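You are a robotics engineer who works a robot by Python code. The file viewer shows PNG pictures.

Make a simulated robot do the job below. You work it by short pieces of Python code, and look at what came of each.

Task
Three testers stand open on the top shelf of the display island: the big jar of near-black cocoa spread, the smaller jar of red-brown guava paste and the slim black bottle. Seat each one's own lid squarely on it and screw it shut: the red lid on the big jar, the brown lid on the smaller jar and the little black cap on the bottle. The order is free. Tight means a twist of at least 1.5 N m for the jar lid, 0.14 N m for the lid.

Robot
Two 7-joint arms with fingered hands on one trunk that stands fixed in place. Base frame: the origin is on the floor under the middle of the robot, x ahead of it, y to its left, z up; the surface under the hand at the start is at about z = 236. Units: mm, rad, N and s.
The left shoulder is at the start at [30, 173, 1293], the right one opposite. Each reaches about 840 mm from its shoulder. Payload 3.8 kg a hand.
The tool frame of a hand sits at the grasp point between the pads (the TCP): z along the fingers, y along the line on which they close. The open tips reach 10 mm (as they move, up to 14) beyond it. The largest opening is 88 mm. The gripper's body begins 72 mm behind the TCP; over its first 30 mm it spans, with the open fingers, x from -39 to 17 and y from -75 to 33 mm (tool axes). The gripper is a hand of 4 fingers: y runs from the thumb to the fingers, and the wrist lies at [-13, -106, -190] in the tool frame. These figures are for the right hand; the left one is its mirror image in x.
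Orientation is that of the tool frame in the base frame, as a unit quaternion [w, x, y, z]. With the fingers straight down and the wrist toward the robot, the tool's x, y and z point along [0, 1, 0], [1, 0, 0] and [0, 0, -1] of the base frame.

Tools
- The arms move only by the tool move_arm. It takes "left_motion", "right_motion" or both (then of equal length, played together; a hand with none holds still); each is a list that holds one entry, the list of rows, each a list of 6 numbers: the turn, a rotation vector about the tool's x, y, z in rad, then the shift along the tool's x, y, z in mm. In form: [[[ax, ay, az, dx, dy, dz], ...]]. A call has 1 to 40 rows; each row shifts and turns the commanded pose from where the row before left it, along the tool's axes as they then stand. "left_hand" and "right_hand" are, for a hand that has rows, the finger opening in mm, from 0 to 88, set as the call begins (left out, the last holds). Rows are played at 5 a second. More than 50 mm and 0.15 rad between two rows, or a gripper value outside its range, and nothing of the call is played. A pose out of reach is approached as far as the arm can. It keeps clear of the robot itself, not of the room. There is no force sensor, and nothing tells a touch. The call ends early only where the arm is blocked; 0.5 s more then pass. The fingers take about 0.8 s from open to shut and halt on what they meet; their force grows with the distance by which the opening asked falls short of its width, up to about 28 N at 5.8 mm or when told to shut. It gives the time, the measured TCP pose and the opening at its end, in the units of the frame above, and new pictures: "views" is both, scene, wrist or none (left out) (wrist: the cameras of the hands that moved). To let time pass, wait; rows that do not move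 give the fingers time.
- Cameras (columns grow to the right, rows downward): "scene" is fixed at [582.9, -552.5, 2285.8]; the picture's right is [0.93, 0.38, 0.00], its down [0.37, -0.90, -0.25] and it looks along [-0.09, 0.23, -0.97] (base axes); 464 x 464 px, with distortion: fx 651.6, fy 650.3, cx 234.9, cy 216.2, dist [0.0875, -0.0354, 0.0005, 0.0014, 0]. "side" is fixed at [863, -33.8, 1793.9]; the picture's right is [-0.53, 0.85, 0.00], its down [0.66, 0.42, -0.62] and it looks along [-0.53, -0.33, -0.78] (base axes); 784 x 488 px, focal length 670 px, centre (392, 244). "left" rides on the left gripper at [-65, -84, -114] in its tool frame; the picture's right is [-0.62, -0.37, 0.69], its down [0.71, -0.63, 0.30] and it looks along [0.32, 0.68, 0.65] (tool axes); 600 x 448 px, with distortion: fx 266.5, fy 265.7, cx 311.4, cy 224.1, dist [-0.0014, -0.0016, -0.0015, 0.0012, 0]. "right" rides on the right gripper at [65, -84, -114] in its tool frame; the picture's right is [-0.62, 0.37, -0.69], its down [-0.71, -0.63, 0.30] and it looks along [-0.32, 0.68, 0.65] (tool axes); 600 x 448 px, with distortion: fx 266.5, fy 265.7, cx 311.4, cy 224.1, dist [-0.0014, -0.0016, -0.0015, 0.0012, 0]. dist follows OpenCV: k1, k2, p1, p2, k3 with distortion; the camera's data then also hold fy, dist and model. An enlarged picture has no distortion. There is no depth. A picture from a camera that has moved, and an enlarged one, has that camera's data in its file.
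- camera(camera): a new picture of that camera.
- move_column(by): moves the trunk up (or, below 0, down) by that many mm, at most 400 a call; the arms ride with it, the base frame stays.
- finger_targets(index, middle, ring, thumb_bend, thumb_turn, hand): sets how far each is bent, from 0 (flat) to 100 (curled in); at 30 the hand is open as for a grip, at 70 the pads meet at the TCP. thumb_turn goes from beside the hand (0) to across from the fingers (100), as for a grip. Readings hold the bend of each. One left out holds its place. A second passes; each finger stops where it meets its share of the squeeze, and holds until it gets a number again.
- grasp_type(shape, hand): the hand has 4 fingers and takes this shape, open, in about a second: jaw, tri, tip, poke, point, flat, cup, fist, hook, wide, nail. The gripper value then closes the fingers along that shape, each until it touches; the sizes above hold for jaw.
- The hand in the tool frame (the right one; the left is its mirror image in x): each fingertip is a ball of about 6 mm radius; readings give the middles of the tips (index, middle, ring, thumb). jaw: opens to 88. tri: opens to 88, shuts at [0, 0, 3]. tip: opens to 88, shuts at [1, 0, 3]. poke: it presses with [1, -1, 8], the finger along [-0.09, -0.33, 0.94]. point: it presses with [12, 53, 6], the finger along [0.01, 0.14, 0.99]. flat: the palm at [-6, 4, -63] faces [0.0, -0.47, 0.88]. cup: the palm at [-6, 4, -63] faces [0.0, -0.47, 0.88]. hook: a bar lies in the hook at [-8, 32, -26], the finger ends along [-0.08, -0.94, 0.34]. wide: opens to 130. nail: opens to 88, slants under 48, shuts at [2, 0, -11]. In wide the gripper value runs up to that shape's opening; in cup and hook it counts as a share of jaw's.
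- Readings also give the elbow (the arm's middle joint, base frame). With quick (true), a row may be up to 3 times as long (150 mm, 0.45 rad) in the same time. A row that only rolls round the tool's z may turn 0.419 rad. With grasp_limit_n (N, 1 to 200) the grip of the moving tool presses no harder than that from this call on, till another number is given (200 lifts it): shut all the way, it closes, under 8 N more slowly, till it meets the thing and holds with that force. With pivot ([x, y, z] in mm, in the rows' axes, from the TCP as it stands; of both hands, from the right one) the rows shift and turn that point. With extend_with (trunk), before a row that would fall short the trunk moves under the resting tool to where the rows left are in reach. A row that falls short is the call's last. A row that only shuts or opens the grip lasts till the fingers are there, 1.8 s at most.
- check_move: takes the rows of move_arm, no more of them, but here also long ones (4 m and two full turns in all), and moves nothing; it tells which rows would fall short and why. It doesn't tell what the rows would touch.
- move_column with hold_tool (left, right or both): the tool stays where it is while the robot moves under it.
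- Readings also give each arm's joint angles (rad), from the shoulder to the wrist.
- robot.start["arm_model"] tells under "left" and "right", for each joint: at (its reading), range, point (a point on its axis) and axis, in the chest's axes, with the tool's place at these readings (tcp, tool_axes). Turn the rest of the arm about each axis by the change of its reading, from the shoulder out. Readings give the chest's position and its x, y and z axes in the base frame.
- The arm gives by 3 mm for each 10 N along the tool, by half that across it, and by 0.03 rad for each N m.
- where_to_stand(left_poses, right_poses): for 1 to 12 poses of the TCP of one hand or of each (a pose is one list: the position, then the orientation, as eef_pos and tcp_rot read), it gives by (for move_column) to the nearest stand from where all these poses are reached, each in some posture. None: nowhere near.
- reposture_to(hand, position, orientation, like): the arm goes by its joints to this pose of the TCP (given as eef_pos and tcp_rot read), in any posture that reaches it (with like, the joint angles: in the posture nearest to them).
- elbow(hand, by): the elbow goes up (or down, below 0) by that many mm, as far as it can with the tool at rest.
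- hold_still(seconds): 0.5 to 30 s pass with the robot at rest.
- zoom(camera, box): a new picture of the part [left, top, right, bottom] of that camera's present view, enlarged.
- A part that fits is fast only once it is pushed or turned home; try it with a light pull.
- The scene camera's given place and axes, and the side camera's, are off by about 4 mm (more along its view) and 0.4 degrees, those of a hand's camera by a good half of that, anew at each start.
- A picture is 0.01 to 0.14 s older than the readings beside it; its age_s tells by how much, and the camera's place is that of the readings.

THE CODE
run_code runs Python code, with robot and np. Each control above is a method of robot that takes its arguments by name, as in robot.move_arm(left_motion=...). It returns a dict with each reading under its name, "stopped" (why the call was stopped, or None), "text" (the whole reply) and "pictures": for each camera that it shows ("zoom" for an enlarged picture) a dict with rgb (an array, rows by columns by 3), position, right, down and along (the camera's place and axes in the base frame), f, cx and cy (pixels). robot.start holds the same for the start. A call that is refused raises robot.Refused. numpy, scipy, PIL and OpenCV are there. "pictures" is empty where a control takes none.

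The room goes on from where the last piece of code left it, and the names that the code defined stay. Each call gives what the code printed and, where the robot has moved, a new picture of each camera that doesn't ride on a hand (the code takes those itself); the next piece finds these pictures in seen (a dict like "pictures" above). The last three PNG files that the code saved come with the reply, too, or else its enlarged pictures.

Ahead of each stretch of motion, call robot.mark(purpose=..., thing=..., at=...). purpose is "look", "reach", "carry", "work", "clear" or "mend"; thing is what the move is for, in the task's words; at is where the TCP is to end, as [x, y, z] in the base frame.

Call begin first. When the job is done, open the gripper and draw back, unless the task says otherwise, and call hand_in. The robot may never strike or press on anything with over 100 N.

Request:
begin()

```text
The code runs in /workdir/runs/start0.
time: 0.0
left_eef_pos: [427.3, -34.4, 1327.5]
left_tcp_rot: [0.0, 0.707, 0.707, 0.001]
left_grip_width: 87.7
left_shape: jaw
left_bend: [30.0, 30.0, 30.0, 30.0, 97.0]
left_fingertips: [[-4.6, 48.9, 1.4], [9.3, 50.4, 2.6], [22.8, 49.8, 0.0], [-0.3, -50.4, 1.0]]
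left_joint angles: [-0.761, 0.309, -0.042, 1.911, -0.934, 0.831, 1.23]
left_elbow: [126.9, 188.6, 1603.3]
right_eef_pos: [367.2, -386.9, 1286.8]
right_tcp_rot: [0.0, 0.707, 0.707, -0.001]
right_grip_width: 87.9
right_shape: jaw
right_bend: [30.0, 30.0, 30.0, 30.0, 97.0]
right_fingertips: [[4.9, 49.2, 1.6], [-9.1, 50.2, 3.4], [-23.3, 50.2, 0.2], [0.2, -50.2, 1.3]]
right_joint angles: [0.478, -0.159, -0.084, 2.096, 0.166, 0.492, -0.801]
right_elbow: [14.5, -280.0, 1598.0]
trunk travel left (down, up): [-300.0, 290.0]
chest position: [0.9, 0.3, 1293.4]
chest axes: [[1.0, -0.0002, -0.0002], [0.0002, 1.0, 0.0001], [0.0002, -0.0001, 1.0]]
at 0 s; pictures: scene, side
```

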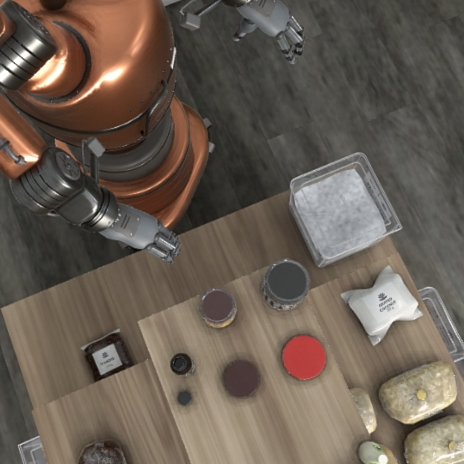

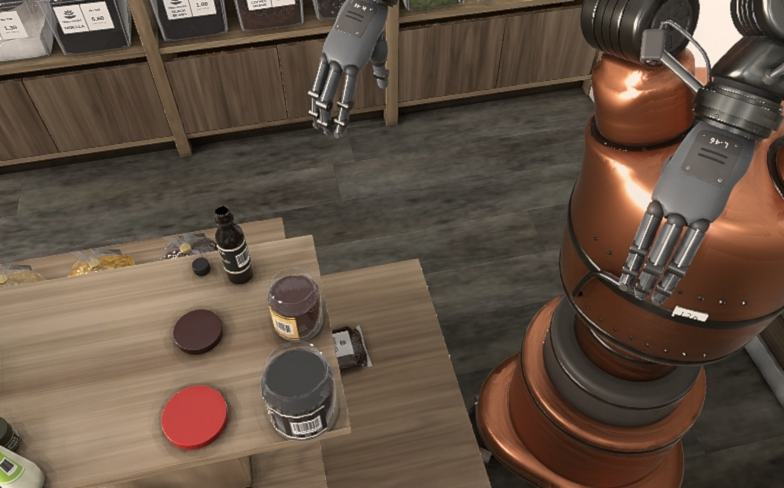

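```python
import numpy as np, cv2, json
from PIL import Image
print(robot.start.keys())
for k,v in robot.start.items():
    if k not in ('pictures','text'): print(k, v)
for k,p in robot.start['pictures'].items():
    print(k,{a:b for a,b in p.items() if a!='rgb'})
Z={}
Z['sc1']=robot.zoom(camera='scene',box=[150,245,340,435])
Z['sd1']=robot.zoom(camera='side',box=[140,190,380,460])
for k in Z:
    p=Z[k]['pictures']['zoom']; print(k,p['rgb'].shape,{a:b for a,b in p.items() if a!='rgb'})
```

```text
dict_keys(['stopped', 'text', 'time', 'left_eef_pos', 'left_tcp_rot', 'left_grip_width', 'left_shape', 'left_bend', 'left_fingertips', 'left_joint angles', 'left_elbow', 'right_eef_pos', 'right_tcp_rot', 'right_grip_width', 'right_shape', 'right_bend', 'right_fingertips', 'right_joint angles', 'right_elbow', 'trunk travel left (down, up)', 'chest position', 'chest axes', 'pictures', 'arm_model'])
stopped None
time 0.0
left_eef_pos [427.3, -34.4, 1327.5]
left_tcp_rot [0.0, 0.707, 0.707, 0.001]
left_grip_width 87.7
left_shape jaw
left_bend [30.0, 30.0, 30.0, 30.0, 97.0]
left_fingertips [[-4.6, 48.9, 1.4], [9.3, 50.4, 2.6], [22.8, 49.8, 0.0], [-0.3, -50.4, 1.0]]
left_joint angles [-0.761, 0.309, -0.042, 1.911, -0.934, 0.831, 1.23]
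left_elbow [126.9, 188.6, 1603.3]
right_eef_pos [367.2, -386.9, 1286.8]
right_tcp_rot [0.0, 0.707, 0.707, -0.001]
right_grip_width 87.9
right_shape jaw
right_bend [30.0, 30.0, 30.0, 30.0, 97.0]
right_fingertips [[4.9, 49.2, 1.6], [-9.1, 50.2, 3.4], [-23.3, 50.2, 0.2], [0.2, -50.2, 1.3]]
right_joint angles [0.478, -0.159, -0.084, 2.096, 0.166, 0.492, -0.801]
right_elbow [14.5, -280.0, 1598.0]
trunk travel left (down, up) [-300.0, 290.0]
chest position [0.9, 0.3, 1293.4]
chest axes [[1.0, -0.0002, -0.0002], [0.0002, 1.0, 0.0001], [0.0002, -0.0001, 1.0]]
arm_model {'left': {'at': [-0.76149, 0.30962, -0.04119, 1.91079, -0.9334, 0.83147, 1.23028], 'range': [[-2.25147, 2.25147], [-1.46608, 2.05949], [-2.56563, 2.56563], [0.03491, 2.56563], [-2.86234, 2.86234], [-2.00713, 2.00713], [-3.00197, 3.00197]], 'point': [[29.8, 119.3, -148.3], [29.8, 173.6, 0.3], [51.1, 186.1, 93.8], [126.3, 190.6, 309.4], [199.5, 120.4, 303.9], [321.5, -20.6, 225.1], [363.6, -20.6, 169.2]], 'axis': [[-0.0002, 0.343, 0.9394], [0.6901, 0.6799, -0.2481], [-0.2204, -0.1291, -0.9668], [0.6611, 0.709, -0.2454], [-0.6026, 0.6966, 0.3893], [0.7527, 0.334, 0.5674], [-0.602, 0.0002, 0.7985]], 'slides': [False, False, False, False, False, False, False], 'tcp': [427.4, -33.2, 35.3], 'tool_axes': [[0.0002, 1.0, -0.0001], [1.0, -0.0002, 0.0002], [0.0002, -0.0001, -1.0]]}, 'right': {'at': [0.47787, -0.15917, -0.08378, 2.09597, 0.16563, 0.49253, -0.80041], 'range': [[-2.25147, 2.25147], [-1.46608, 2.05949], [-2.56563, 2.56563], [0.03491, 2.56563], [-2.86234, 2.86234], [-2.00713, 2.00713], [-3.00197, 3.00197]], 'point': [[29.8, -119.1, -148.3], [29.8, -173.3, 0.3], [16.1, -199.4, 92.4], [14.0, -279.9, 306.2], [100.1, -330.3, 286.8], [260.6, -399.0, 184.5], [302.7, -399.0, 128.6]], 'axis': [[0.0002, 0.3428, -0.9394], [0.4599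, 0.8341, 0.3045], [-0.1409, -0.27, 0.9525], [0.5316, 0.791, 0.3029], [0.7933, -0.3396, -0.5054], [0.5733, 0.6963, 0.4319], [0.6019, -0.0003, -0.7986]], 'slides': [False, False, False, False, False, False, False], 'tcp': [366.5, -386.4, -5.3], 'tool_axes': [[0.0003, 1.0, -0.0001], [1.0, -0.0003, 0.0001], [0.0001, -0.0001, -1.0]]}}
scene {'position': array([ 582.9, -552.5, 2285.8]), 'right': array([0.9259, 0.3777, 0.    ]), 'down': array([ 0.3656, -0.8964, -0.2506]), 'along': array([-0.0946,  0.2321, -0.9681]), 'f': 651.6, 'cx': 234.9, 'cy': 216.2, 'fy': 650.3, 'dist': array([ 0.0875, -0.0354,  0.0005,  0.0014,  0.    ]), 'model': 'radial', 'age_s': 0.115}
right {'position': array([ 281.6, -322.5, 1400.1]), 'right': array([ 0.3674, -0.6213,  0.6921]), 'down': array([-0.6317, -0.7129, -0.3045]), 'along': array([ 0.6826, -0.3253, -0.6544]), 'f': 266.5, 'cx': 311.4, 'cy': 224.1, 'fy': 265.7, 'dist': array([-0.0014, -0.0016, -0.0015,  0.0012,  0.    ]), 'model': 'radial', 'age_s': 0.112}
left {'position': array([ 342.7,  -97.5, 1441. ]), 'right': array([-0.3677, -0.6199, -0.6933]), 'down': array([-0.6287,  0.715 , -0.3058]), 'along': array([ 0.6852,  0.3234, -0.6526]), 'f': 266.5, 'cx': 311.4, 'cy': 224.1, 'fy': 265.7, 'dist': array([-0.0014, -0.0016, -0.0015,  0.0012,  0.    ]), 'model': 'radial', 'age_s': 0.095}
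side {'position': array([ 863. ,  -33.8, 1793.9]), 'right': array([-0.5315,  0.8471,  0.    ]), 'down': array([ 0.6634,  0.4162, -0.6219]), 'along': array([-0.5268, -0.3305, -0.7831]), 'f': 670.4, 'cx': 392.0, 'cy': 244.0, 'age_s': 0.105}
sc1 (464, 464, 3) {'position': array([ 582.9, -552.5, 2285.8]), 'right': array([0.9259, 0.3777, 0.    ]), 'down': array([ 0.3656, -0.8964, -0.2506]), 'along': array([-0.0946,  0.2321, -0.9681]), 'f': 1595.2, 'cx': 207.5, 'cy': -69.1, 'age_s': 0.115}
sd1 (488, 784, 3) {'position': array([ 863. ,  -33.8, 1793.9]), 'right': array([-0.5315,  0.8471,  0.    ]), 'down': array([ 0.6634,  0.4162, -0.6219]), 'along': array([-0.5268, -0.3305, -0.7831]), 'f': 1211.7, 'cx': 630.6, 'cy': 97.6, 'age_s': 0.105}
at 0 s; pictures: 002_zoom.png, 003_zoom.png
```

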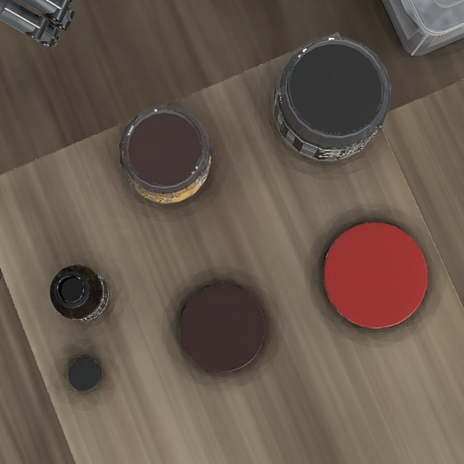

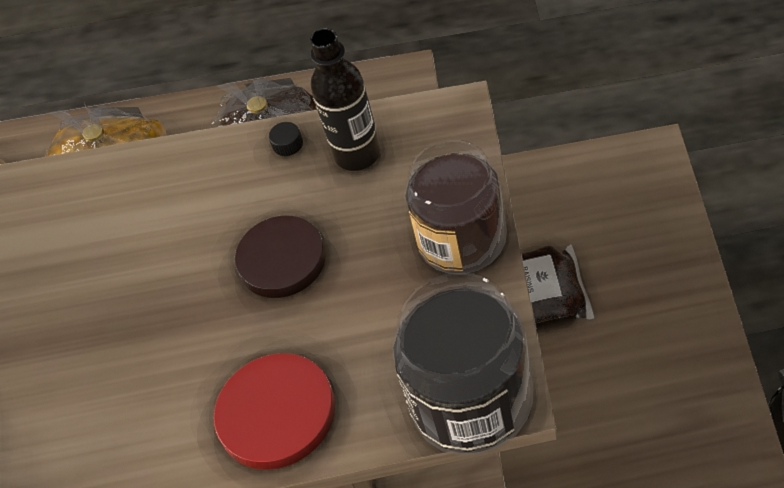

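```python
def zm(cam,box,name=None):
    r=robot.zoom(camera=cam,box=[int(b) for b in box]); p=r['pictures']['zoom']
    if name: Image.fromarray(p['rgb']).save(name)
    return p
P={}
P['sd_big']=zm('side',[225,335,375,445],'sd_big.png')
P['sd_small']=zm('side',[230,260,360,345],'sd_small.png')
P['sd_bot']=zm('side',[160,200,290,290],'sd_bot.png')
for k,p in P.items(): print(k,p['rgb'].shape,p['f'],p['cx'],p['cy'])
```

```text
sd_big (488, 784, 3) 2974.1 800.1 -403.7
sd_small (488, 784, 3) 3848.8 948.9 -91.9
sd_bot (488, 784, 3) 3635.0 1297.5 238.6
at 0 s; pictures: sd_big.png, sd_small.png, sd_bot.png
```

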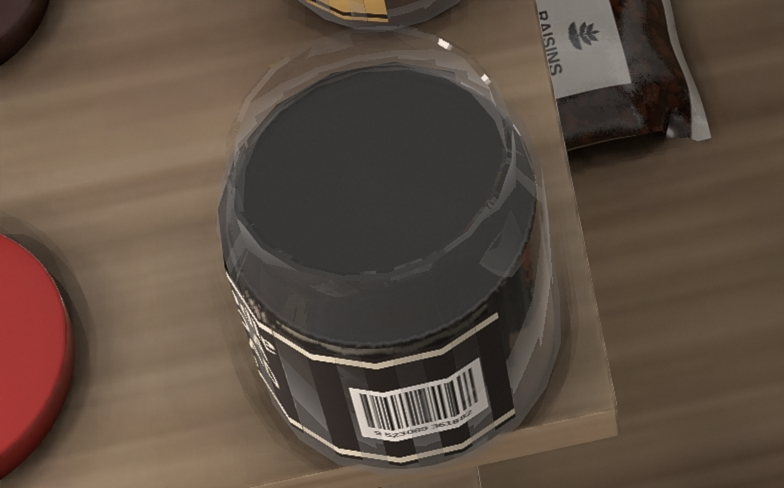

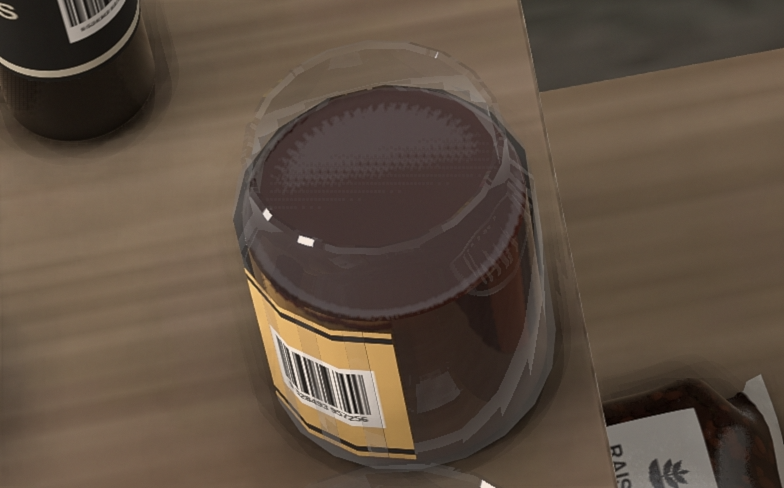

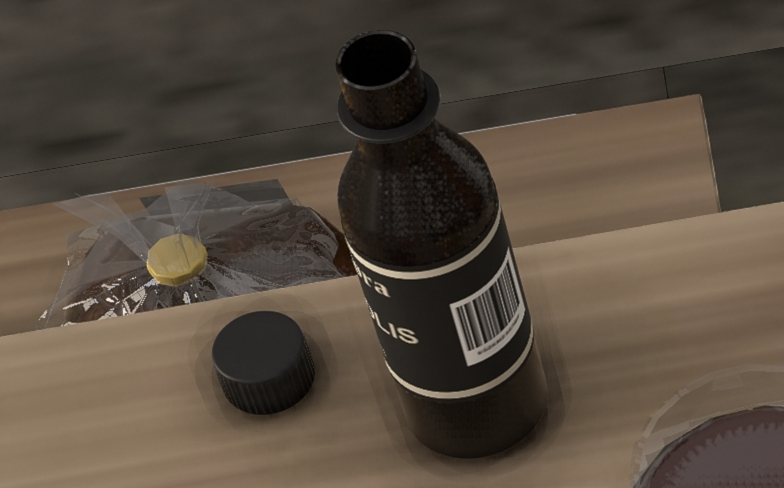

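```python
P['sc_big']=zm('scene',[247,247,325,325],'sc_big.png')
P['sc_small']=zm('scene',[178,268,256,346],'sc_small.png')
P['sc_bot']=zm('scene',[143,340,221,418],'sc_bot.png')
for k,p in P.items(): print(k,p['rgb'].shape,p['f'],p['cx'],p['cy'])
```

```text
sd_big (488, 784, 3) 2974.1 800.1 -403.7
sd_small (488, 784, 3) 3848.8 948.9 -91.9
sd_bot (488, 784, 3) 3635.0 1297.5 238.6
sc_big (464, 464, 3) 3879.5 -71.5 -183.1
sc_small (464, 464, 3) 3879.5 338.5 -308.1
sc_bot (464, 464, 3) 3892.3 546.8 -735.7
at 0 s; pictures: sc_big.png, sc_small.png, sc_bot.png
```

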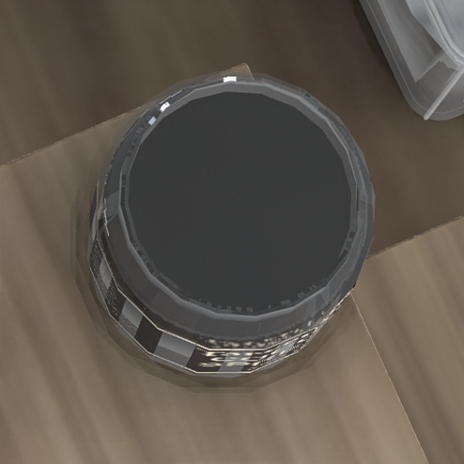

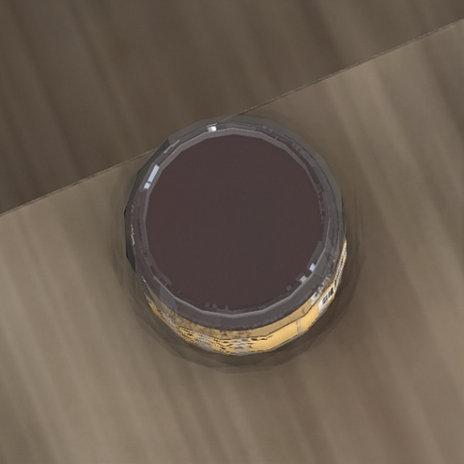

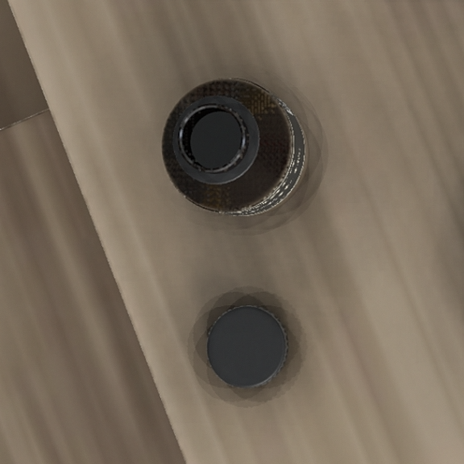

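```python
P['sc_red']=zm('scene',[265,318,343,396])
P['sc_brown']=zm('scene',[202,340,280,418])
P['sd_red']=zm('side',[130,375,260,457])
P['sd_brown']=zm('side',[133,290,263,372])
a=np.hstack([P['sc_red']['rgb'],P['sc_brown']['rgb']]); Image.fromarray(a).save('a.png')
a=np.vstack([P['sd_red']['rgb'],P['sd_brown']['rgb']]); Image.fromarray(a).save('b.png')
a=np.hstack([robot.start['pictures']['left']['rgb'],robot.start['pictures']['right']['rgb']]); Image.fromarray(a).save('c.png')
for k,p in P.items(): print(k,p['rgb'].shape,p['f'],p['cx'],p['cy'])
```

```text
sd_big (488, 784, 3) 2974.1 800.1 -403.7
sd_small (488, 784, 3) 3848.8 948.9 -91.9
sd_bot (488, 784, 3) 3635.0 1297.5 238.6
sc_big (464, 464, 3) 3879.5 -71.5 -183.1
sc_small (464, 464, 3) 3879.5 338.5 -308.1
sc_bot (464, 464, 3) 3892.3 546.8 -735.7
sc_red (464, 464, 3) 3892.3 -178.1 -605.6
sc_brown (464, 464, 3) 3892.3 195.8 -736.0
sd_red (488, 784, 3) 3989.6 1564.4 -779.6
sd_brown (488, 784, 3) 3989.6 1546.5 -273.8
at 0 s; pictures: a.png, b.png, c.png
```

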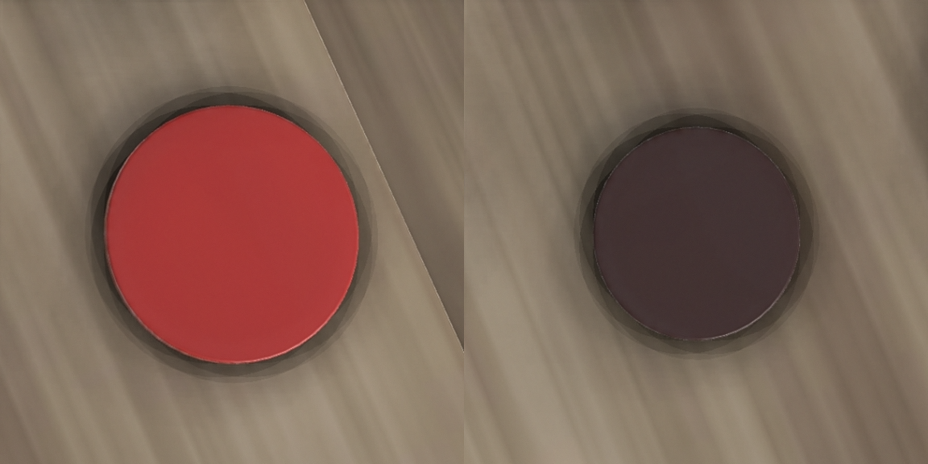

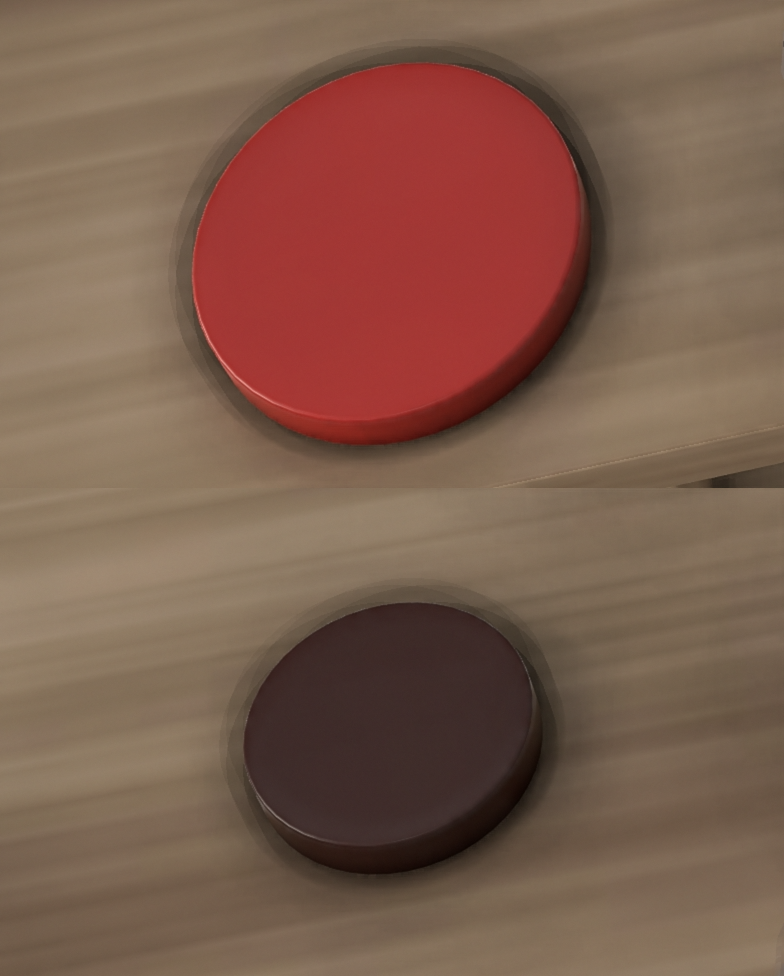

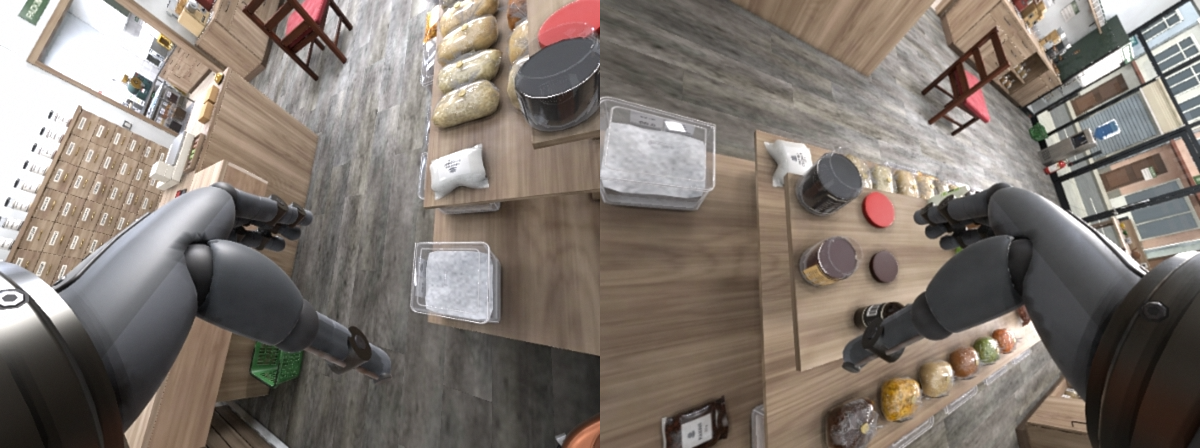

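```python
from scipy.spatial.transform import Rotation as Rot
from scipy.optimize import least_squares
def axes(p): return np.array([p['right'],p['down'],p['along']],float)
def proj(p,X):
    X=np.atleast_2d(np.array(X,float)); c=(X-p['position'])@axes(p).T
    x=c[:,0]/c[:,2]; y=c[:,1]/c[:,2]
    if 'dist' in p and p['dist'] is not None:
        k1,k2,p1,p2,k3=p['dist']; r2=x*x+y*y; s=1+k1*r2+k2*r2**2+k3*r2**3
        x,y=x*s+2*p1*x*y+p2*(r2+2*x*x), y*s+p1*(r2+2*y*y)+2*p2*x*y
    return np.stack([p['f']*x+p['cx'],p.get('fy',p['f'])*y+p['cy']],1)
def ray(p,uv):
    K=np.array([[p['f'],0,p['cx']],[0,p.get('fy',p['f']),p['cy']],[0,0,1.]])
    d=np.array(p['dist'],float) if 'dist' in p else np.zeros(5)
    n=cv2.undistortPoints(np.array([[uv]],float),K,d)[0,0]
    v=np.array([n[0],n[1],1])@axes(p); return np.array(p['position'],float),v/np.linalg.norm(v)
def tri(obs):
    A=np.zeros((3,3));b=np.zeros(3);rs=[ray(p,uv) for p,uv in obs]
    for o,d in rs:
        M=np.eye(3)-np.outer(d,d);A+=M;b+=M@o
    X=np.linalg.solve(A,b)
    return X.round(1),[round(float(np.linalg.norm(np.cross(X-o,d))),1) for o,d in rs]
def onz(p,uv,z):
    o,d=ray(p,uv); return (o+d*(z-o[2])/d[2]).round(1)
print('red top',tri([(P['sc_red'],(233,233)),(P['sd_red'],(387,241))]))
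print('brown top',tri([(P['sc_brown'],(697-464,233)),(P['sd_brown'],(388,724-488))]))
print('cap top',tri([(P['sc_bot'],(247,346)),(P['sd_bot'],(259,347))]))
print('bottle top',tri([(P['sc_bot'],(214,138)),(P['sd_bot'],(377,60))]))
print('small rim',tri([(P['sc_small'],(233,217)),(P['sd_small'],(377,147))]))
print('big rim',tri([(P['sc_big'],(240,197)),(P['sd_big'],(373,151))]))
print('corner',tri([(P['sc_big'],(247,63)),(P['sd_big'],(615,408))]))
S=robot.start['pictures']
print('corner2',tri([(S['scene'],(138,320)),(S['side'],(313,235))]))
print('low corner',tri([(S['scene'],(1,309)),(S['side'],(418,259))]))
```

```text
red top (array([ 687.9, -450.4,  966.7]), [0.8, 0.8])
brown top (array([ 588.5, -535.8,  967.4]), [1.3, 1.3])
cap top (array([ 499.8, -610. ,  970.5]), [1.8, 1.8])
bottle top (array([ 475.4, -553.1, 1104.1]), [2.0, 2.0])
small rim (array([ 494.3, -427. , 1045.4]), [1.9, 1.9])
big rim (array([ 600.5, -337.3, 1067.5]), [1.7, 1.7])
corner (array([ 588.1, -272.4,  953. ]), [1.2, 1.2])
corner2 (array([ 352. , -507.1,  954.4]), [1.8, 1.8])
low corner (array([-189.2, -608.4,  212.9]), [4.7, 4.7])
at 0 s; pictures: none, as the robot has not moved
```

```python
AM=robot.start['arm_model']
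def fk(side,q,chest=np.array([0.9,0.3,1293.4]),pts=False):
    m=AM[side]; R=np.eye(3); t=np.zeros(3); out=[]
    for i in range(7):
        a=np.array(m['axis'][i]); a=a/np.linalg.norm(a); p=np.array(m['point'][i])
        out.append(R@p+t+chest)
        Ri=Rot.from_rotvec(a*(q[i]-m['at'][i])).as_matrix(); ti=p-Ri@p
        t=R@ti+t; R=R@Ri
    T=R@np.array(m['tcp'])+t+chest; Rt=R@np.array(m['tool_axes']).T
    return (T,Rt,np.array(out)) if pts else (T,Rt)
def q2R(q): return Rot.from_quat([q[1],q[2],q[3],q[0]]).as_matrix()
def R2q(R):
    x,y,z,w=Rot.from_matrix(R).as_quat(); return [float(w),float(x),float(y),float(z)]
def Rdown(yaw):
    # yaw (deg): base-frame heading of the tool's y axis (thumb -> fingers)
    a=np.radians(yaw); y=np.array([np.cos(a),np.sin(a),0]); z=np.array([0,0,-1.]); return np.stack([np.cross(y,z),y,z],1)
def Rside(yaw,pitch=0):
    # left hand from the side, index finger up; yaw: heading of tool z, pitch: downward tilt
    a=np.radians(yaw); b=np.radians(pitch)
    z=np.array([np.cos(a)*np.cos(b),np.sin(a)*np.cos(b),-np.sin(b)]); y=np.array([-np.sin(a),np.cos(a),0]); return np.stack([np.cross(y,z),y,z],1)
def ik(side,T,R,q0,cz=1293.4,w=0.02):
    m=AM[side]; lo,hi=np.array(m['range']).T; ch=np.array([0.9,0.3,cz]); q0=np.clip(np.array(q0,float),lo+1e-3,hi-1e-3)
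    def f(q):
        t,r=fk(side,q,ch); return np.r_[(t-T),200*Rot.from_matrix(r@R.T).as_rotvec(),w*(q-q0)*10]
    s=least_squares(f,q0,bounds=(lo,hi)); e=f(s.x)
    return s.x,np.linalg.norm(e[:3]),np.linalg.norm(e[3:6])/200
for s in ('left','right'):
    T,R,pp=fk(s,AM[s]['at'],pts=True); print(s,T.round(1),pp.round(0).tolist())
    print(np.linalg.norm(pp[3]-pp[1]),np.linalg.norm(pp[5]-pp[3]),R.T@(pp[5]-T),R.T@(pp[6]-T))
obj=dict(red=[688,-450,961],brown=[588.5,-536,961],cap=[500,-610,963],big=[600.5,-337,1065],small=[494,-427,1043],bot=[475,-553,1102])
for n,p in obj.items():
    out=[]
    for yaw in range(-180,181,30):
        r=robot.where_to_stand(right_poses=[list(map(float,p))+R2q(Rdown(yaw))])
        out.append((yaw,r.get('by',r['text'][:60])))
    print(n,out)
print(r)
```

```text
left [ 428.3  -32.9 1328.7] [[31.0, 120.0, 1145.0], [31.0, 174.0, 1294.0], [52.0, 186.0, 1387.0], [127.0, 191.0, 1603.0], [200.0, 121.0, 1597.0], [322.0, -20.0, 1518.0], [364.0, -20.0, 1463.0]]
324.2592481333417 299.69145800306023 [  12.55984 -105.86456 -189.82244] [  12.57385  -63.77574 -133.91402]
right [ 367.4 -386.1 1288.1] [[31.0, -119.0, 1145.0], [31.0, -173.0, 1294.0], [17.0, -199.0, 1386.0], [15.0, -280.0, 1600.0], [101.0, -330.0, 1580.0], [262.0, -399.0, 1478.0], [304.0, -399.0, 1422.0]]
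324.32701090103495 299.678594497505 [ -12.65075 -105.87724 -189.80933] [ -12.63253  -63.78283 -133.90512]
red [(-180, None), (-150, None), (-120, None), (-90, None), (-60, None), (-30, None), (0, None), (30, None), (60, None), (90, None), (120, None), (150, None), (180, None)]
brown [(-180, None), (-150, None), (-120, None), (-90, None), (-60, -100.0), (-30, -100.0), (0, -100.0), (30, None), (60, None), (90, None), (120, None), (150, None), (180, None)]
cap [(-180, None), (-150, None), (-120, None), (-90, -100.0), (-60, -100.0), (-30, -100.0), (0, -100.0), (30, None), (60, None), (90, None), (120, None), (150, None), (180, None)]
big [(-180, None), (-150, None), (-120, None), (-90, 0.0), (-60, 0.0), (-30, 0.0), (0, 0.0), (30, 0.0), (60, 0.0), (90, None), (120, None), (150, None), (180, None)]
small [(-180, None), (-150, 0.0), (-120, 0.0), (-90, 0.0), (-60, 0.0), (-30, 0.0), (0, 0.0), (30, 0.0), (60, 0.0), (90, None), (120, None), (150, None), (180, None)]
bot [(-180, None), (-150, None), (-120, 0.0), (-90, 0.0), (-60, 0.0), (-30, 0.0), (0, 0.0), (30, 0.0), (60, None), (90, None), (120, None), (150, None), (180, None)]
{'stopped': None, 'text': 'by: None', 'by': None, 'pictures': {}}
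at 0 s; pictures: scene, side
```

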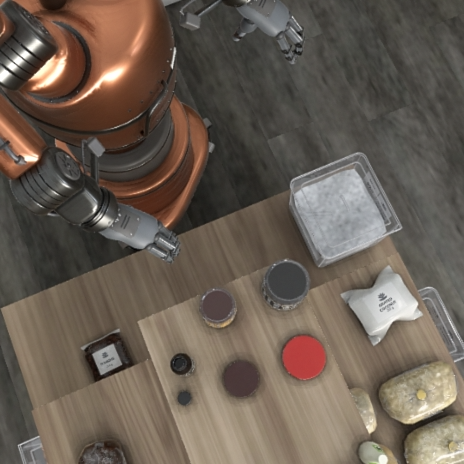

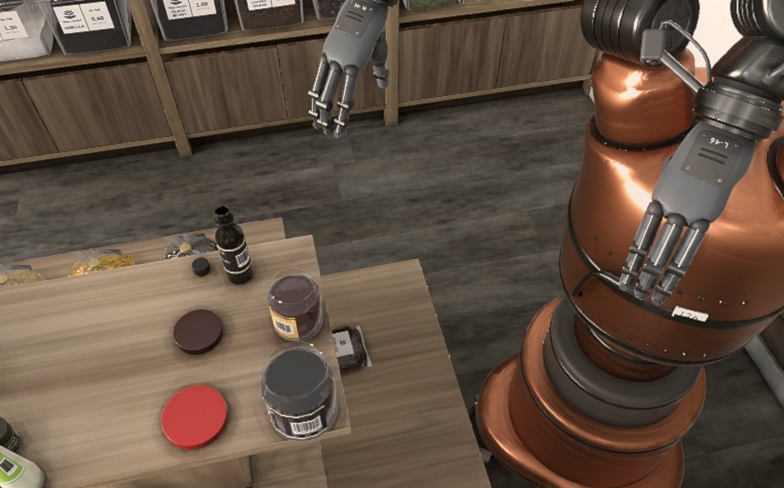

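```python
def Rlean(yaw,lean):
    # fingers lean outward (toward +y tool heading) by lean deg
    R=Rdown(yaw); a=np.radians(yaw); ax=np.array([np.sin(a),-np.cos(a),0])
    return Rot.from_rotvec(ax*np.radians(lean)).as_matrix()@R
print(Rlean(0,10)[:,2])
def wts(right=None,left=None):
    kw={}
    if right: kw['right_poses']=[list(map(float,p))+R2q(R) for p,R in right]
    if left: kw['left_poses']=[list(map(float,p))+R2q(R) for p,R in left]
    return robot.where_to_stand(**kw)['by']
for lean in (0,2,4,6,8,12):
    print(lean,[(yaw,wts(right=[(obj['red'],Rlean(yaw,lean))])) for yaw in (-45,-30,-20,-10,0,15)])
for n,p in dict(big=[600.5,-337,1000],small=[494,-427,990],bot=[475,-553,1010]).items():
  for pitch in (0,15,30):
    print(n,pitch,[(yaw,wts(left=[(p,Rside(yaw,pitch))])) for yaw in (-120,-105,-90,-80,-70,-60,-45,-30)])
```

```text
[ 0.17364818  0.         -0.98480775]
0 [(-45, None), (-30, None), (-20, None), (-10, None), (0, None), (15, None)]
2 [(-45, None), (-30, None), (-20, None), (-10, None), (0, None), (15, None)]
4 [(-45, None), (-30, None), (-20, None), (-10, None), (0, None), (15, None)]
6 [(-45, None), (-30, -100.0), (-20, -100.0), (-10, None), (0, None), (15, None)]
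8 [(-45, -100.0), (-30, -100.0), (-20, -100.0), (-10, -200.0), (0, None), (15, None)]
12 [(-45, -100.0), (-30, -100.0), (-20, -100.0), (-10, -100.0), (0, -200.0), (15, None)]
big 0 [(-120, None), (-105, None), (-90, -300.0), (-80, -300.0), (-70, -300.0), (-60, -300.0), (-45, -300.0), (-30, None)]
big 15 [(-120, None), (-105, None), (-90, -200.0), (-80, -200.0), (-70, -200.0), (-60, -200.0), (-45, -200.0), (-30, None)]
big 30 [(-120, None), (-105, None), (-90, -200.0), (-80, -200.0), (-70, -200.0), (-60, -200.0), (-45, None), (-30, None)]
small 0 [(-120, None), (-105, -300.0), (-90, -300.0), (-80, -300.0), (-70, -300.0), (-60, -300.0), (-45, None), (-30, None)]
small 15 [(-120, None), (-105, -200.0), (-90, -200.0), (-80, -200.0), (-70, -200.0), (-60, -200.0), (-45, None), (-30, None)]
small 30 [(-120, None), (-105, -200.0), (-90, -200.0), (-80, -200.0), (-70, -200.0), (-60, -200.0), (-45, None), (-30, None)]
bot 0 [(-120, None), (-105, None), (-90, None), (-80, None), (-70, None), (-60, None), (-45, None), (-30, None)]
bot 15 [(-120, None), (-105, None), (-90, None), (-80, None), (-70, None), (-60, None), (-45, None), (-30, None)]
bot 30 [(-120, None), (-105, None), (-90, None), (-80, None), (-70, None), (-60, None), (-45, None), (-30, None)]
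at 0 s; pictures: scene, side
```

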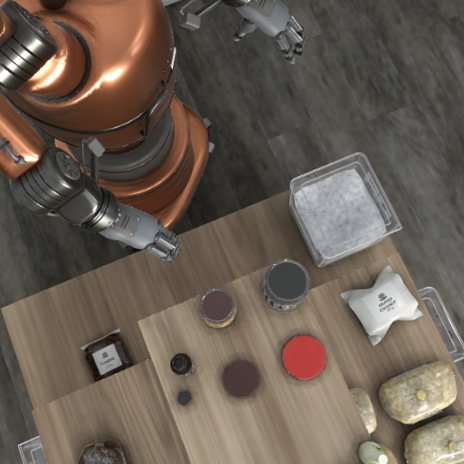

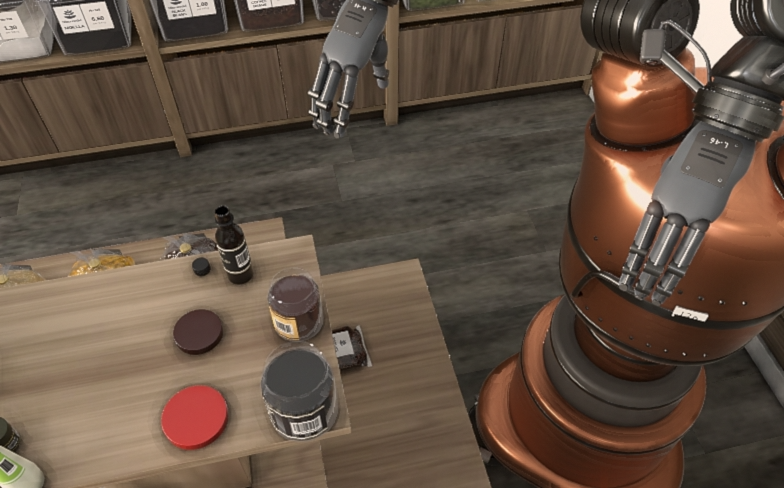

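```python
ST=dict(robot.start)
def pose(side,st=None):
    st=st or ST
    return np.array(st[side+'_eef_pos'],float),q2R(st[side+'_tcp_rot'])
def rows_from(p0,R0,poses):
    rows=[];p=np.array(p0,float);R=R0
    for pn,Rn in poses:
        pn=np.array(pn,float)
        rows.append([float(v) for v in np.r_[Rot.from_matrix(R.T@Rn).as_rotvec(),R.T@(pn-p)]]);p,R=pn,Rn
    return rows
def chk(side,poses):
    p,R=pose(side); r=robot.check_move(**{side+'_motion':[rows_from(p,R,poses)]}); return r
for dz in (100,140,200):
  for lean in (0,3,6):
    r=chk('right',[(np.array(obj['red'])+[0,0,dz],Rlean(-25,lean))]); print(dz,lean,r['text'])
print(r.keys())
for yaw in (-30,-25,-20,-15):
    R=Rdown(yaw); w=np.array(obj['red'])+R@[-12.6,-105.9,-189.8]; print(yaw,np.linalg.norm(w[:2]-[31,-173]))
```

```text
100 0 every row is in reach
right fingertips at the last pose, as now bent (base frame): [[734.0, -466.0, 1060.0], [729.0, -479.0, 1059.0], [723.0, -491.0, 1062.0], [643.0, -428.0, 1061.0]]
100 3 every row is in reach
right fingertips at the last pose, as now bent (base frame): [[734.0, -466.0, 1063.0], [729.0, -479.0, 1062.0], [723.0, -491.0, 1065.0], [643.0, -428.0, 1058.0]]
100 6 every row is in reach
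right fingertips at the last pose, as now bent (base frame): [[734.0, -466.0, 1065.0], [729.0, -479.0, 1064.0], [723.0, -491.0, 1067.0], [643.0, -428.0, 1056.0]]
140 0 every row is in reach
right fingertips at the last pose, as now bent (base frame): [[734.0, -466.0, 1100.0], [729.0, -479.0, 1099.0], [723.0, -491.0, 1102.0], [643.0, -428.0, 1101.0]]
140 3 every row is in reach
right fingertips at the last pose, as now bent (base frame): [[734.0, -466.0, 1103.0], [729.0, -479.0, 1102.0], [723.0, -491.0, 1105.0], [643.0, -428.0, 1098.0]]
140 6 every row is in reach
right fingertips at the last pose, as now bent (base frame): [[734.0, -466.0, 1105.0], [729.0, -479.0, 1104.0], [723.0, -491.0, 1107.0], [643.0, -428.0, 1096.0]]
200 0 every row is in reach
right fingertips at the last pose, as now bent (base frame): [[734.0, -466.0, 1160.0], [729.0, -479.0, 1159.0], [723.0, -492.0, 1162.0], [642.0, -428.0, 1161.0]]
200 3 every row is in reach
right fingertips at the last pose, as now bent (base frame): [[734.0, -466.0, 1163.0], [729.0, -479.0, 1162.0], [723.0, -492.0, 1165.0], [643.0, -428.0, 1158.0]]
200 6 every row is in reach
right fingertips at the last pose, as now bent (base frame): [[734.0, -466.0, 1165.0], [729.0, -479.0, 1164.0], [723.0, -491.0, 1167.0], [643.0, -429.0, 1156.0]]
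dict_keys(['stopped', 'text', 'every row is in reach', 'right fingertips at the last pose, as now bent (base frame)', 'pictures'])
-30 606.3617625856057
-25 606.7713054939154
-20 608.1298082689972
-15 610.4206466320736
at 0 s; pictures: scene, side
```

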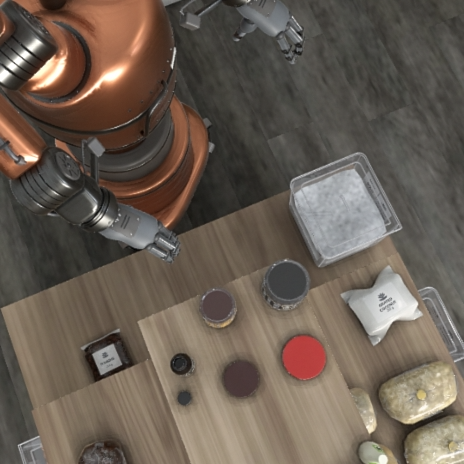

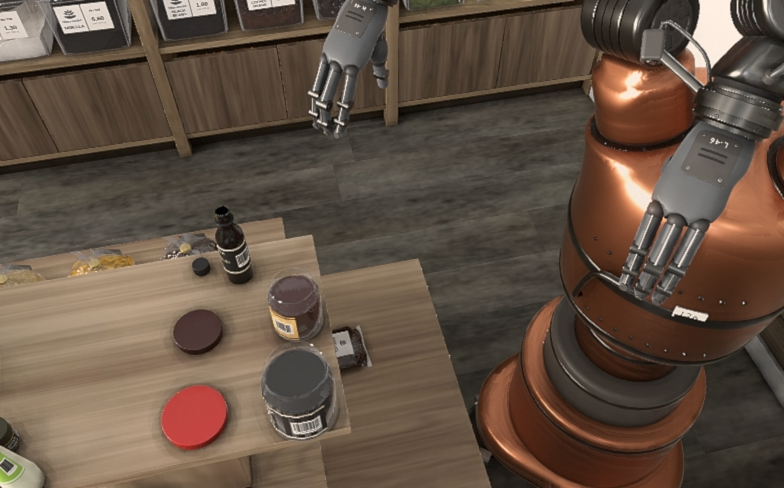

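```python
WL=np.array([12.6,-105.9,-189.8]); WR=np.array([-12.6,-105.9,-189.8])
for n,p in dict(big=[600.5,-337,1000],small=[494,-427,990],bot=[475,-553,1030]).items():
  for pitch in (0,15,30):
    print(n,pitch,[(yaw,int(np.linalg.norm(np.array(p)+Rside(yaw,pitch)@WL-[31,174,1113]))) for yaw in (-120,-105,-90,-80,-70,-60,-45,-30)])
for n,p in dict(big=[600.5,-337,1000],small=[494,-427,990],bot=[475,-553,1030]).items():
  for pitch in (0,15):
    for yaw in (-90,-70,-55):
        r=chk('left',[(np.array([480,-150,1250.]),Rside(yaw,pitch)),(np.array(p)+[0,0,180],Rside(yaw,pitch))]); print(n,pitch,yaw,r['text'][:330].replace('\n',' | '))
```

```text
big 0 [(-120, 655), (-105, 610), (-90, 577), (-80, 565), (-70, 562), (-60, 567), (-45, 591), (-30, 630)]
big 15 [(-120, 647), (-105, 602), (-90, 570), (-80, 559), (-70, 555), (-60, 561), (-45, 585), (-30, 625)]
big 30 [(-120, 643), (-105, 603), (-90, 575), (-80, 566), (-70, 565), (-60, 572), (-45, 597), (-30, 635)]
small 0 [(-120, 618), (-105, 581), (-90, 561), (-80, 558), (-70, 563), (-60, 578), (-45, 613), (-30, 660)]
small 15 [(-120, 610), (-105, 573), (-90, 553), (-80, 551), (-70, 557), (-60, 571), (-45, 607), (-30, 654)]
small 30 [(-120, 608), (-105, 576), (-90, 560), (-80, 559), (-70, 567), (-60, 582), (-45, 617), (-30, 662)]
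bot 0 [(-120, 684), (-105, 654), (-90, 641), (-80, 644), (-70, 655), (-60, 674), (-45, 714), (-30, 764)]
bot 15 [(-120, 680), (-105, 651), (-90, 639), (-80, 641), (-70, 653), (-60, 671), (-45, 712), (-30, 762)]
bot 30 [(-120, 684), (-105, 659), (-90, 651), (-80, 655), (-70, 667), (-60, 686), (-45, 725), (-30, 772)]
big 0 -90 every row is in reach | left fingertips at the last pose, as now bent (base frame): [[650.0, -338.0, 1186.0], [651.0, -339.0, 1172.0], [651.0, -336.0, 1158.0], [551.0, -337.0, 1181.0]]
big 0 -70 every row is in reach | left fingertips at the last pose, as now bent (base frame): [[647.0, -321.0, 1186.0], [649.0, -322.0, 1172.0], [648.0, -319.0, 1158.0], [554.0, -354.0, 1181.0]]
big 0 -55 every row is in reach | left fingertips at the last pose, as now bent (base frame): [[642.0, -310.0, 1186.0], [643.0, -310.0, 1172.0], [642.0, -308.0, 1158.0], [560.0, -366.0, 1181.0]]
big 15 -90 every row is in reach | left fingertips at the last pose, as now bent (base frame): [[650.0, -339.0, 1185.0], [651.0, -337.0, 1171.0], [651.0, -330.0, 1159.0], [551.0, -337.0, 1181.0]]
big 15 -70 every row is in reach | left fingertips at the last pose, as now bent (base frame): [[648.0, -323.0, 1185.0], [648.0, -320.0, 1171.0], [646.0, -314.0, 1158.0], [554.0, -354.0, 1181.0]]
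big 15 -55 every row is in reach | left fingertips at the last pose, as now bent (base frame): [[643.0, -311.0, 1185.0], [642.0, -308.0, 1171.0], [638.0, -303.0, 1158.0], [560.0, -366.0, 1181.0]]
small 0 -90 every row is in reach | left fingertips at the last pose, as now bent (base frame): [[543.0, -428.0, 1176.0], [544.0, -429.0, 1162.0], [544.0, -426.0, 1148.0], [444.0, -427.0, 1171.0]]
small 0 -70 every row is in reach | left fingertips at the last pose, as now bent (base frame): [[541.0, -411.0, 1176.0], [542.0, -412.0, 1162.0], [541.0, -409.0, 1148.0], [447.0, -444.0, 1171.0]]
small 0 -55 every row is in reach | left fingertips at the last pose, as now bent (base frame): [[535.0, -400.0, 1176.0], [537.0, -400.0, 1162.0], [535.0, -398.0, 1148.0], [454.0, -456.0, 1171.0]]
small 15 -90 every row is in reach | left fingertips at the last pose, as now bent (base frame): [[543.0, -429.0, 1175.0], [544.0, -427.0, 1161.0], [544.0, -420.0, 1149.0], [444.0, -427.0, 1171.0]]
small 15 -70 every row is in reach | left fingertips at the last pose, as now bent (base frame): [[541.0, -413.0, 1175.0], [541.0, -410.0, 1161.0], [539.0, -404.0, 1149.0], [447.0, -444.0, 1171.0]]
small 15 -55 every row is in reach | left fingertips at the last pose, as now bent (base frame): [[536.0, -401.0, 1175.0], [535.0, -398.0, 1161.0], [532.0, -393.0, 1149.0], [454.0, -456.0, 1171.0]]
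bot 0 -90 left hand would fall short: row 2 (row 2: the arm is stretched; short by 20.0 mm and 0.0 rad; no clear posture reaches the last pose from here; with extend_with the robot looks for a place from which the rows are in reach) | left fingertips at the last pose, as now bent (base frame): [[524.0, -554.0, 1216.0], [525.0, -555.0, 1202.
bot 0 -70 left hand would fall short: row 2 (row 2: the arm is stretched; short by 34.0 mm and 0.0 rad; no clear posture reaches the last pose from here; with extend_with the robot looks for a place from which the rows are in reach) | left fingertips at the last pose, as now bent (base frame): [[522.0, -537.0, 1216.0], [523.0, -538.0, 1202.
bot 0 -55 left hand would fall short: row 2 (row 2: the arm is stretched; short by 66.0 mm and 0.0 rad; no clear posture reaches the last pose from here; with extend_with the robot looks for a place from which the rows are in reach) | left fingertips at the last pose, as now bent (base frame): [[517.0, -526.0, 1216.0], [518.0, -526.0, 1202.
bot 15 -90 left hand would fall short: row 2 (row 2: the arm is stretched; short by 17.0 mm and 0.0 rad; no clear posture reaches the last pose from here; with extend_with the robot looks for a place from which the rows are in reach) | left fingertips at the last pose, as now bent (base frame): [[524.0, -555.0, 1216.0], [525.0, -553.0, 1202.
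bot 15 -70 left hand would fall short: row 2 (row 2: the arm would meet the other arm; short by 66.0 mm and 0.0 rad; no clear posture reaches the last pose from here; with extend_with the robot looks for a place from which the rows are in reach) | left fingertips at the last pose, as now bent (base frame): [[522.0, -538.0, 1215.0], [522.0, -
bot 15 -55 left hand would fall short: row 2 (row 2: the arm would meet the other arm; short by 118.0 mm and 0.0 rad; no clear posture reaches the last pose from here; with extend_with the robot looks for a place from which the rows are in reach) | left fingertips at the last pose, as now bent (base frame): [[517.0, -527.0, 1216.0], [517.0,
at 0 s; pictures: scene, side
```

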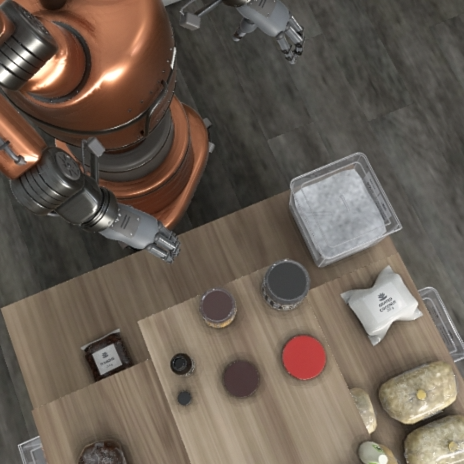

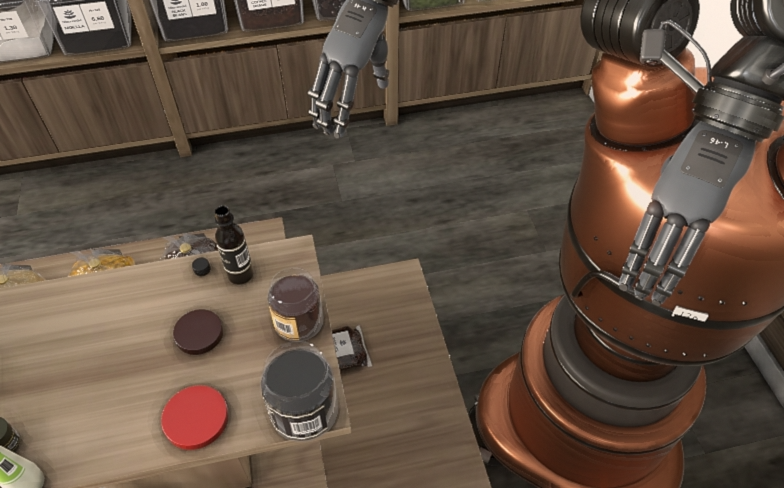

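```python
def zat(cam,X,half,name=None,base=None):
    base=base or robot.camera(camera=cam)['pictures'][cam]
    H,W=base['rgb'].shape[:2]
    uv=proj(base,X)[0]; hw=half*W/H
    l=int(np.clip(uv[0]-hw,0,W-2*hw)); t=int(np.clip(uv[1]-half,0,H-2*half))
    return zm(cam,[l,t,l+2*hw,t+2*half],name)
P['r_big']=zat('right',[600,-337,1020],42,base=S['right'])
P['r_small']=zat('right',[494,-427,1000],38,base=S['right'])
P['r_bot']=zat('right',[480,-570,1020],42,base=S['right'])
P['r_red']=zat('right',[688,-450,960],38,base=S['right'])
P['r_brown']=zat('right',[588,-536,960],38,base=S['right'])
P['l_big']=zat('left',[600,-337,1020],60,base=S['left'])
def grid(ims,n,name):
    H=max(i.shape[0] for i in ims);W=max(i.shape[1] for i in ims)
    ims=[np.pad(i,((0,H-i.shape[0]),(0,W-i.shape[1]),(0,0))) for i in ims]
    while len(ims)%n: ims.append(np.zeros_like(ims[0]))
    Image.fromarray(np.vstack([np.hstack(ims[i:i+n]) for i in range(0,len(ims),n)])).save(name)
grid([P[k]['rgb'] for k in ('r_big','r_small','r_bot','r_red','r_brown','l_big')],2,'a.png')
```

```text
at 0 s; pictures: a.png
```

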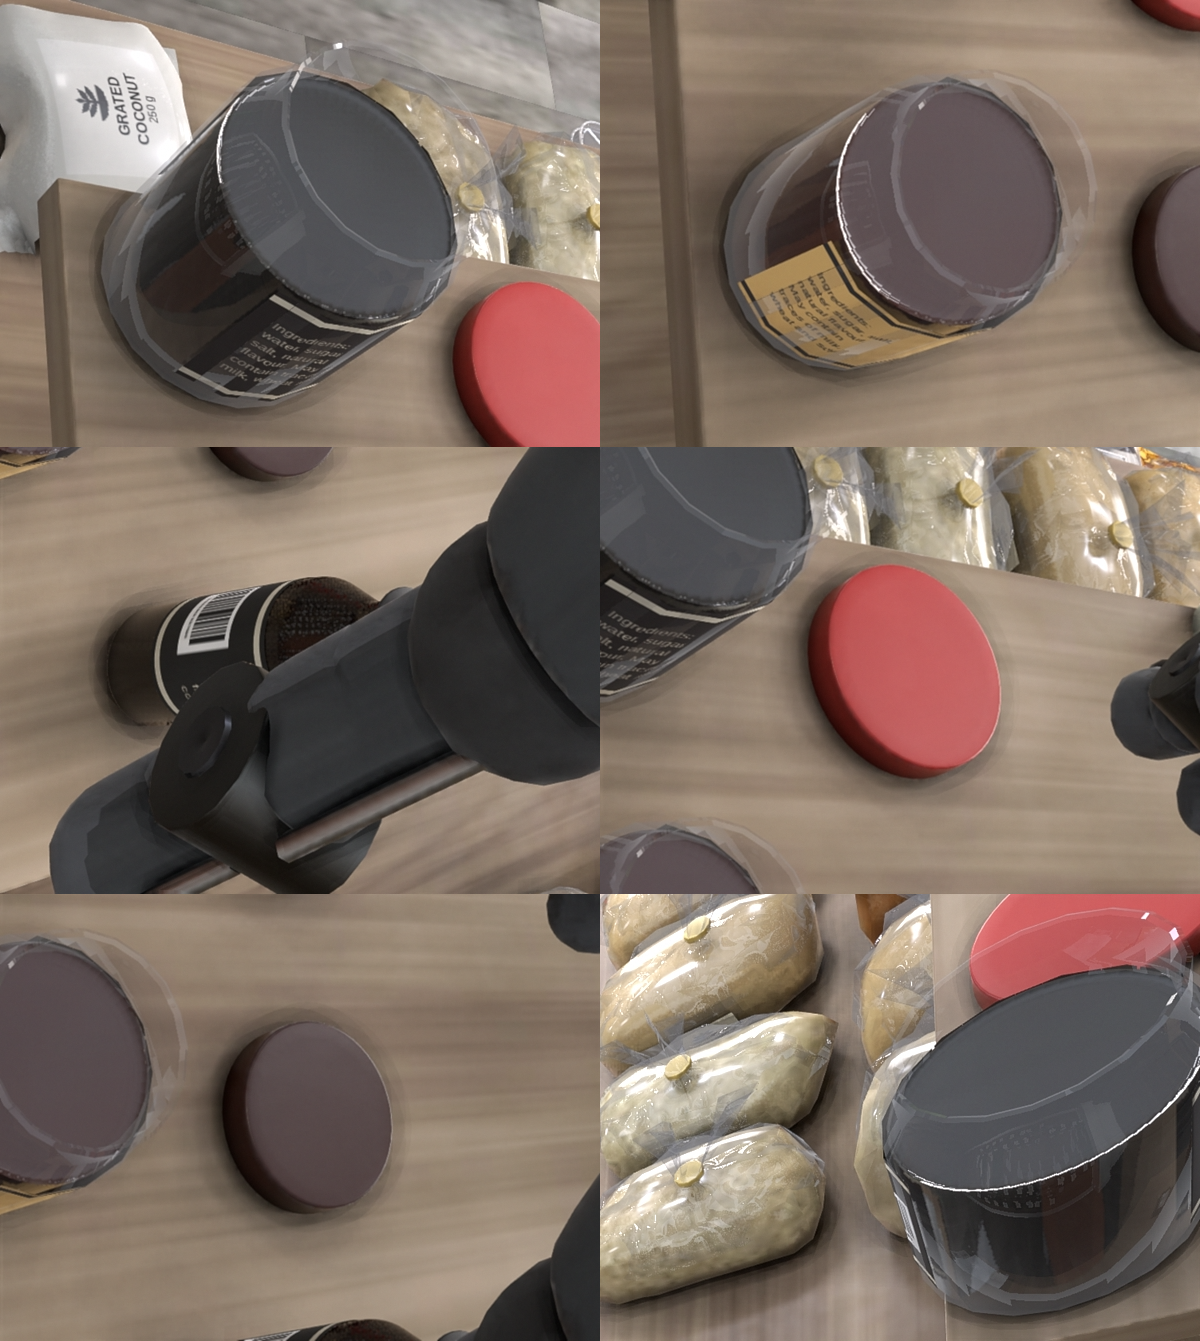

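```python
from scipy.ndimage import map_coordinates, gaussian_filter
CORR={c:np.zeros(6) for c in ('scene','side','left','right')}
for k,p in P.items(): p['cam']={'sc':'scene','sd':'side','r':'right','l':'left'}[k.split('_')[0]]
for k,p in S.items(): p['cam']=k
def cor(p,c=None):
    c=CORR[p['cam']] if c is None else c
    A=axes(p); U,_,Vt=np.linalg.svd(A); A=U@Vt
    q=dict(p); q['position']=np.array(p['position'])+A.T@c[:3]
    B=(A.T@Rot.from_rotvec(c[3:]).as_matrix()).T
    q['right'],q['down'],q['along']=B; return q
def circ(c,r,n=72,a0=0,a1=360,nrm=None):
    a=np.radians(np.linspace(a0,a1,n,endpoint=False)); d=np.stack([r*np.cos(a),r*np.sin(a),0*a],1)
    if nrm is not None:
        nrm=np.array(nrm,float);nrm/=np.linalg.norm(nrm); v=np.cross([0,0,1],nrm); s=np.linalg.norm(v)
        if s>1e-9: d=Rot.from_rotvec(v/s*np.arctan2(s,nrm[2])).apply(d)
    return np.array(c,float)+d
def over(p,circles=(),pts=(),uvs=(),gain=1.0):
    im=np.clip((p['rgb']/255.)**(1/gain)*255,0,255).astype(np.uint8).copy(); q=cor(p)
    cols=[(0,255,0),(255,255,0),(0,255,255),(255,0,255),(255,128,0),(255,255,255)]
    for i,cc in enumerate(circles):
        uv=proj(q,circ(cc[0],cc[1],60,nrm=cc[2] if len(cc)>2 else None))-0.5
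        for u in uv:
            if abs(u).max()<5000: cv2.circle(im,tuple(np.round(u*16).astype(int)),14,cols[i%6],-1,cv2.LINE_AA,4)
    for X in pts:
        u=proj(q,X)[0]-0.5; cv2.drawMarker(im,tuple(np.round(u).astype(int)),(255,0,255),cv2.MARKER_CROSS,10,1)
    for u in uvs: cv2.circle(im,tuple(np.round((np.array(u)-0.5)*16).astype(int)),20,(255,0,0),-1,cv2.LINE_AA,4)
    return im
def rays(p,uv):
    uv=np.atleast_2d(np.array(uv,float))
    K=np.array([[p['f'],0,p['cx']],[0,p.get('fy',p['f']),p['cy']],[0,0,1.]])
    d=np.array(p['dist'],float) if 'dist' in p else np.zeros(5)
    n=cv2.undistortPoints(uv[:,None,:].copy(),K,d)[:,0]
    return np.c_[n,np.ones(len(n))]@axes(p)
def onzs(p,uv,z):
    d=rays(p,uv);o=np.array(p['position']); return o+d*((z-o[2])/d[:,2])[:,None]
# enhanced views for picking rim points
def enh(p,g=1.6):
    im=p['rgb'].astype(float); bl=gaussian_filter(im,(12,12,0)); im=np.clip(bl+2.5*(im-bl),0,255)
    return np.clip((im/255)**(1/g)*255,0,255).astype(np.uint8)
def gridlines(im,s=50):
    im=im.copy()
    for x in range(0,im.shape[1],s):
        for y in range(0,im.shape[0],s): cv2.drawMarker(im,(x,y),(0,255,255),cv2.MARKER_CROSS,5,1)
    return im
Image.fromarray(enh(P['sd_big'])).save('a.png')
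Image.fromarray(enh(P['sd_small'])).save('b.png')
grid([enh(P[k]) for k in ('r_big','r_small','sc_big','sc_small')],2,'c.png')
```

```text
at 0 s; pictures: a.png, b.png, c.png
```

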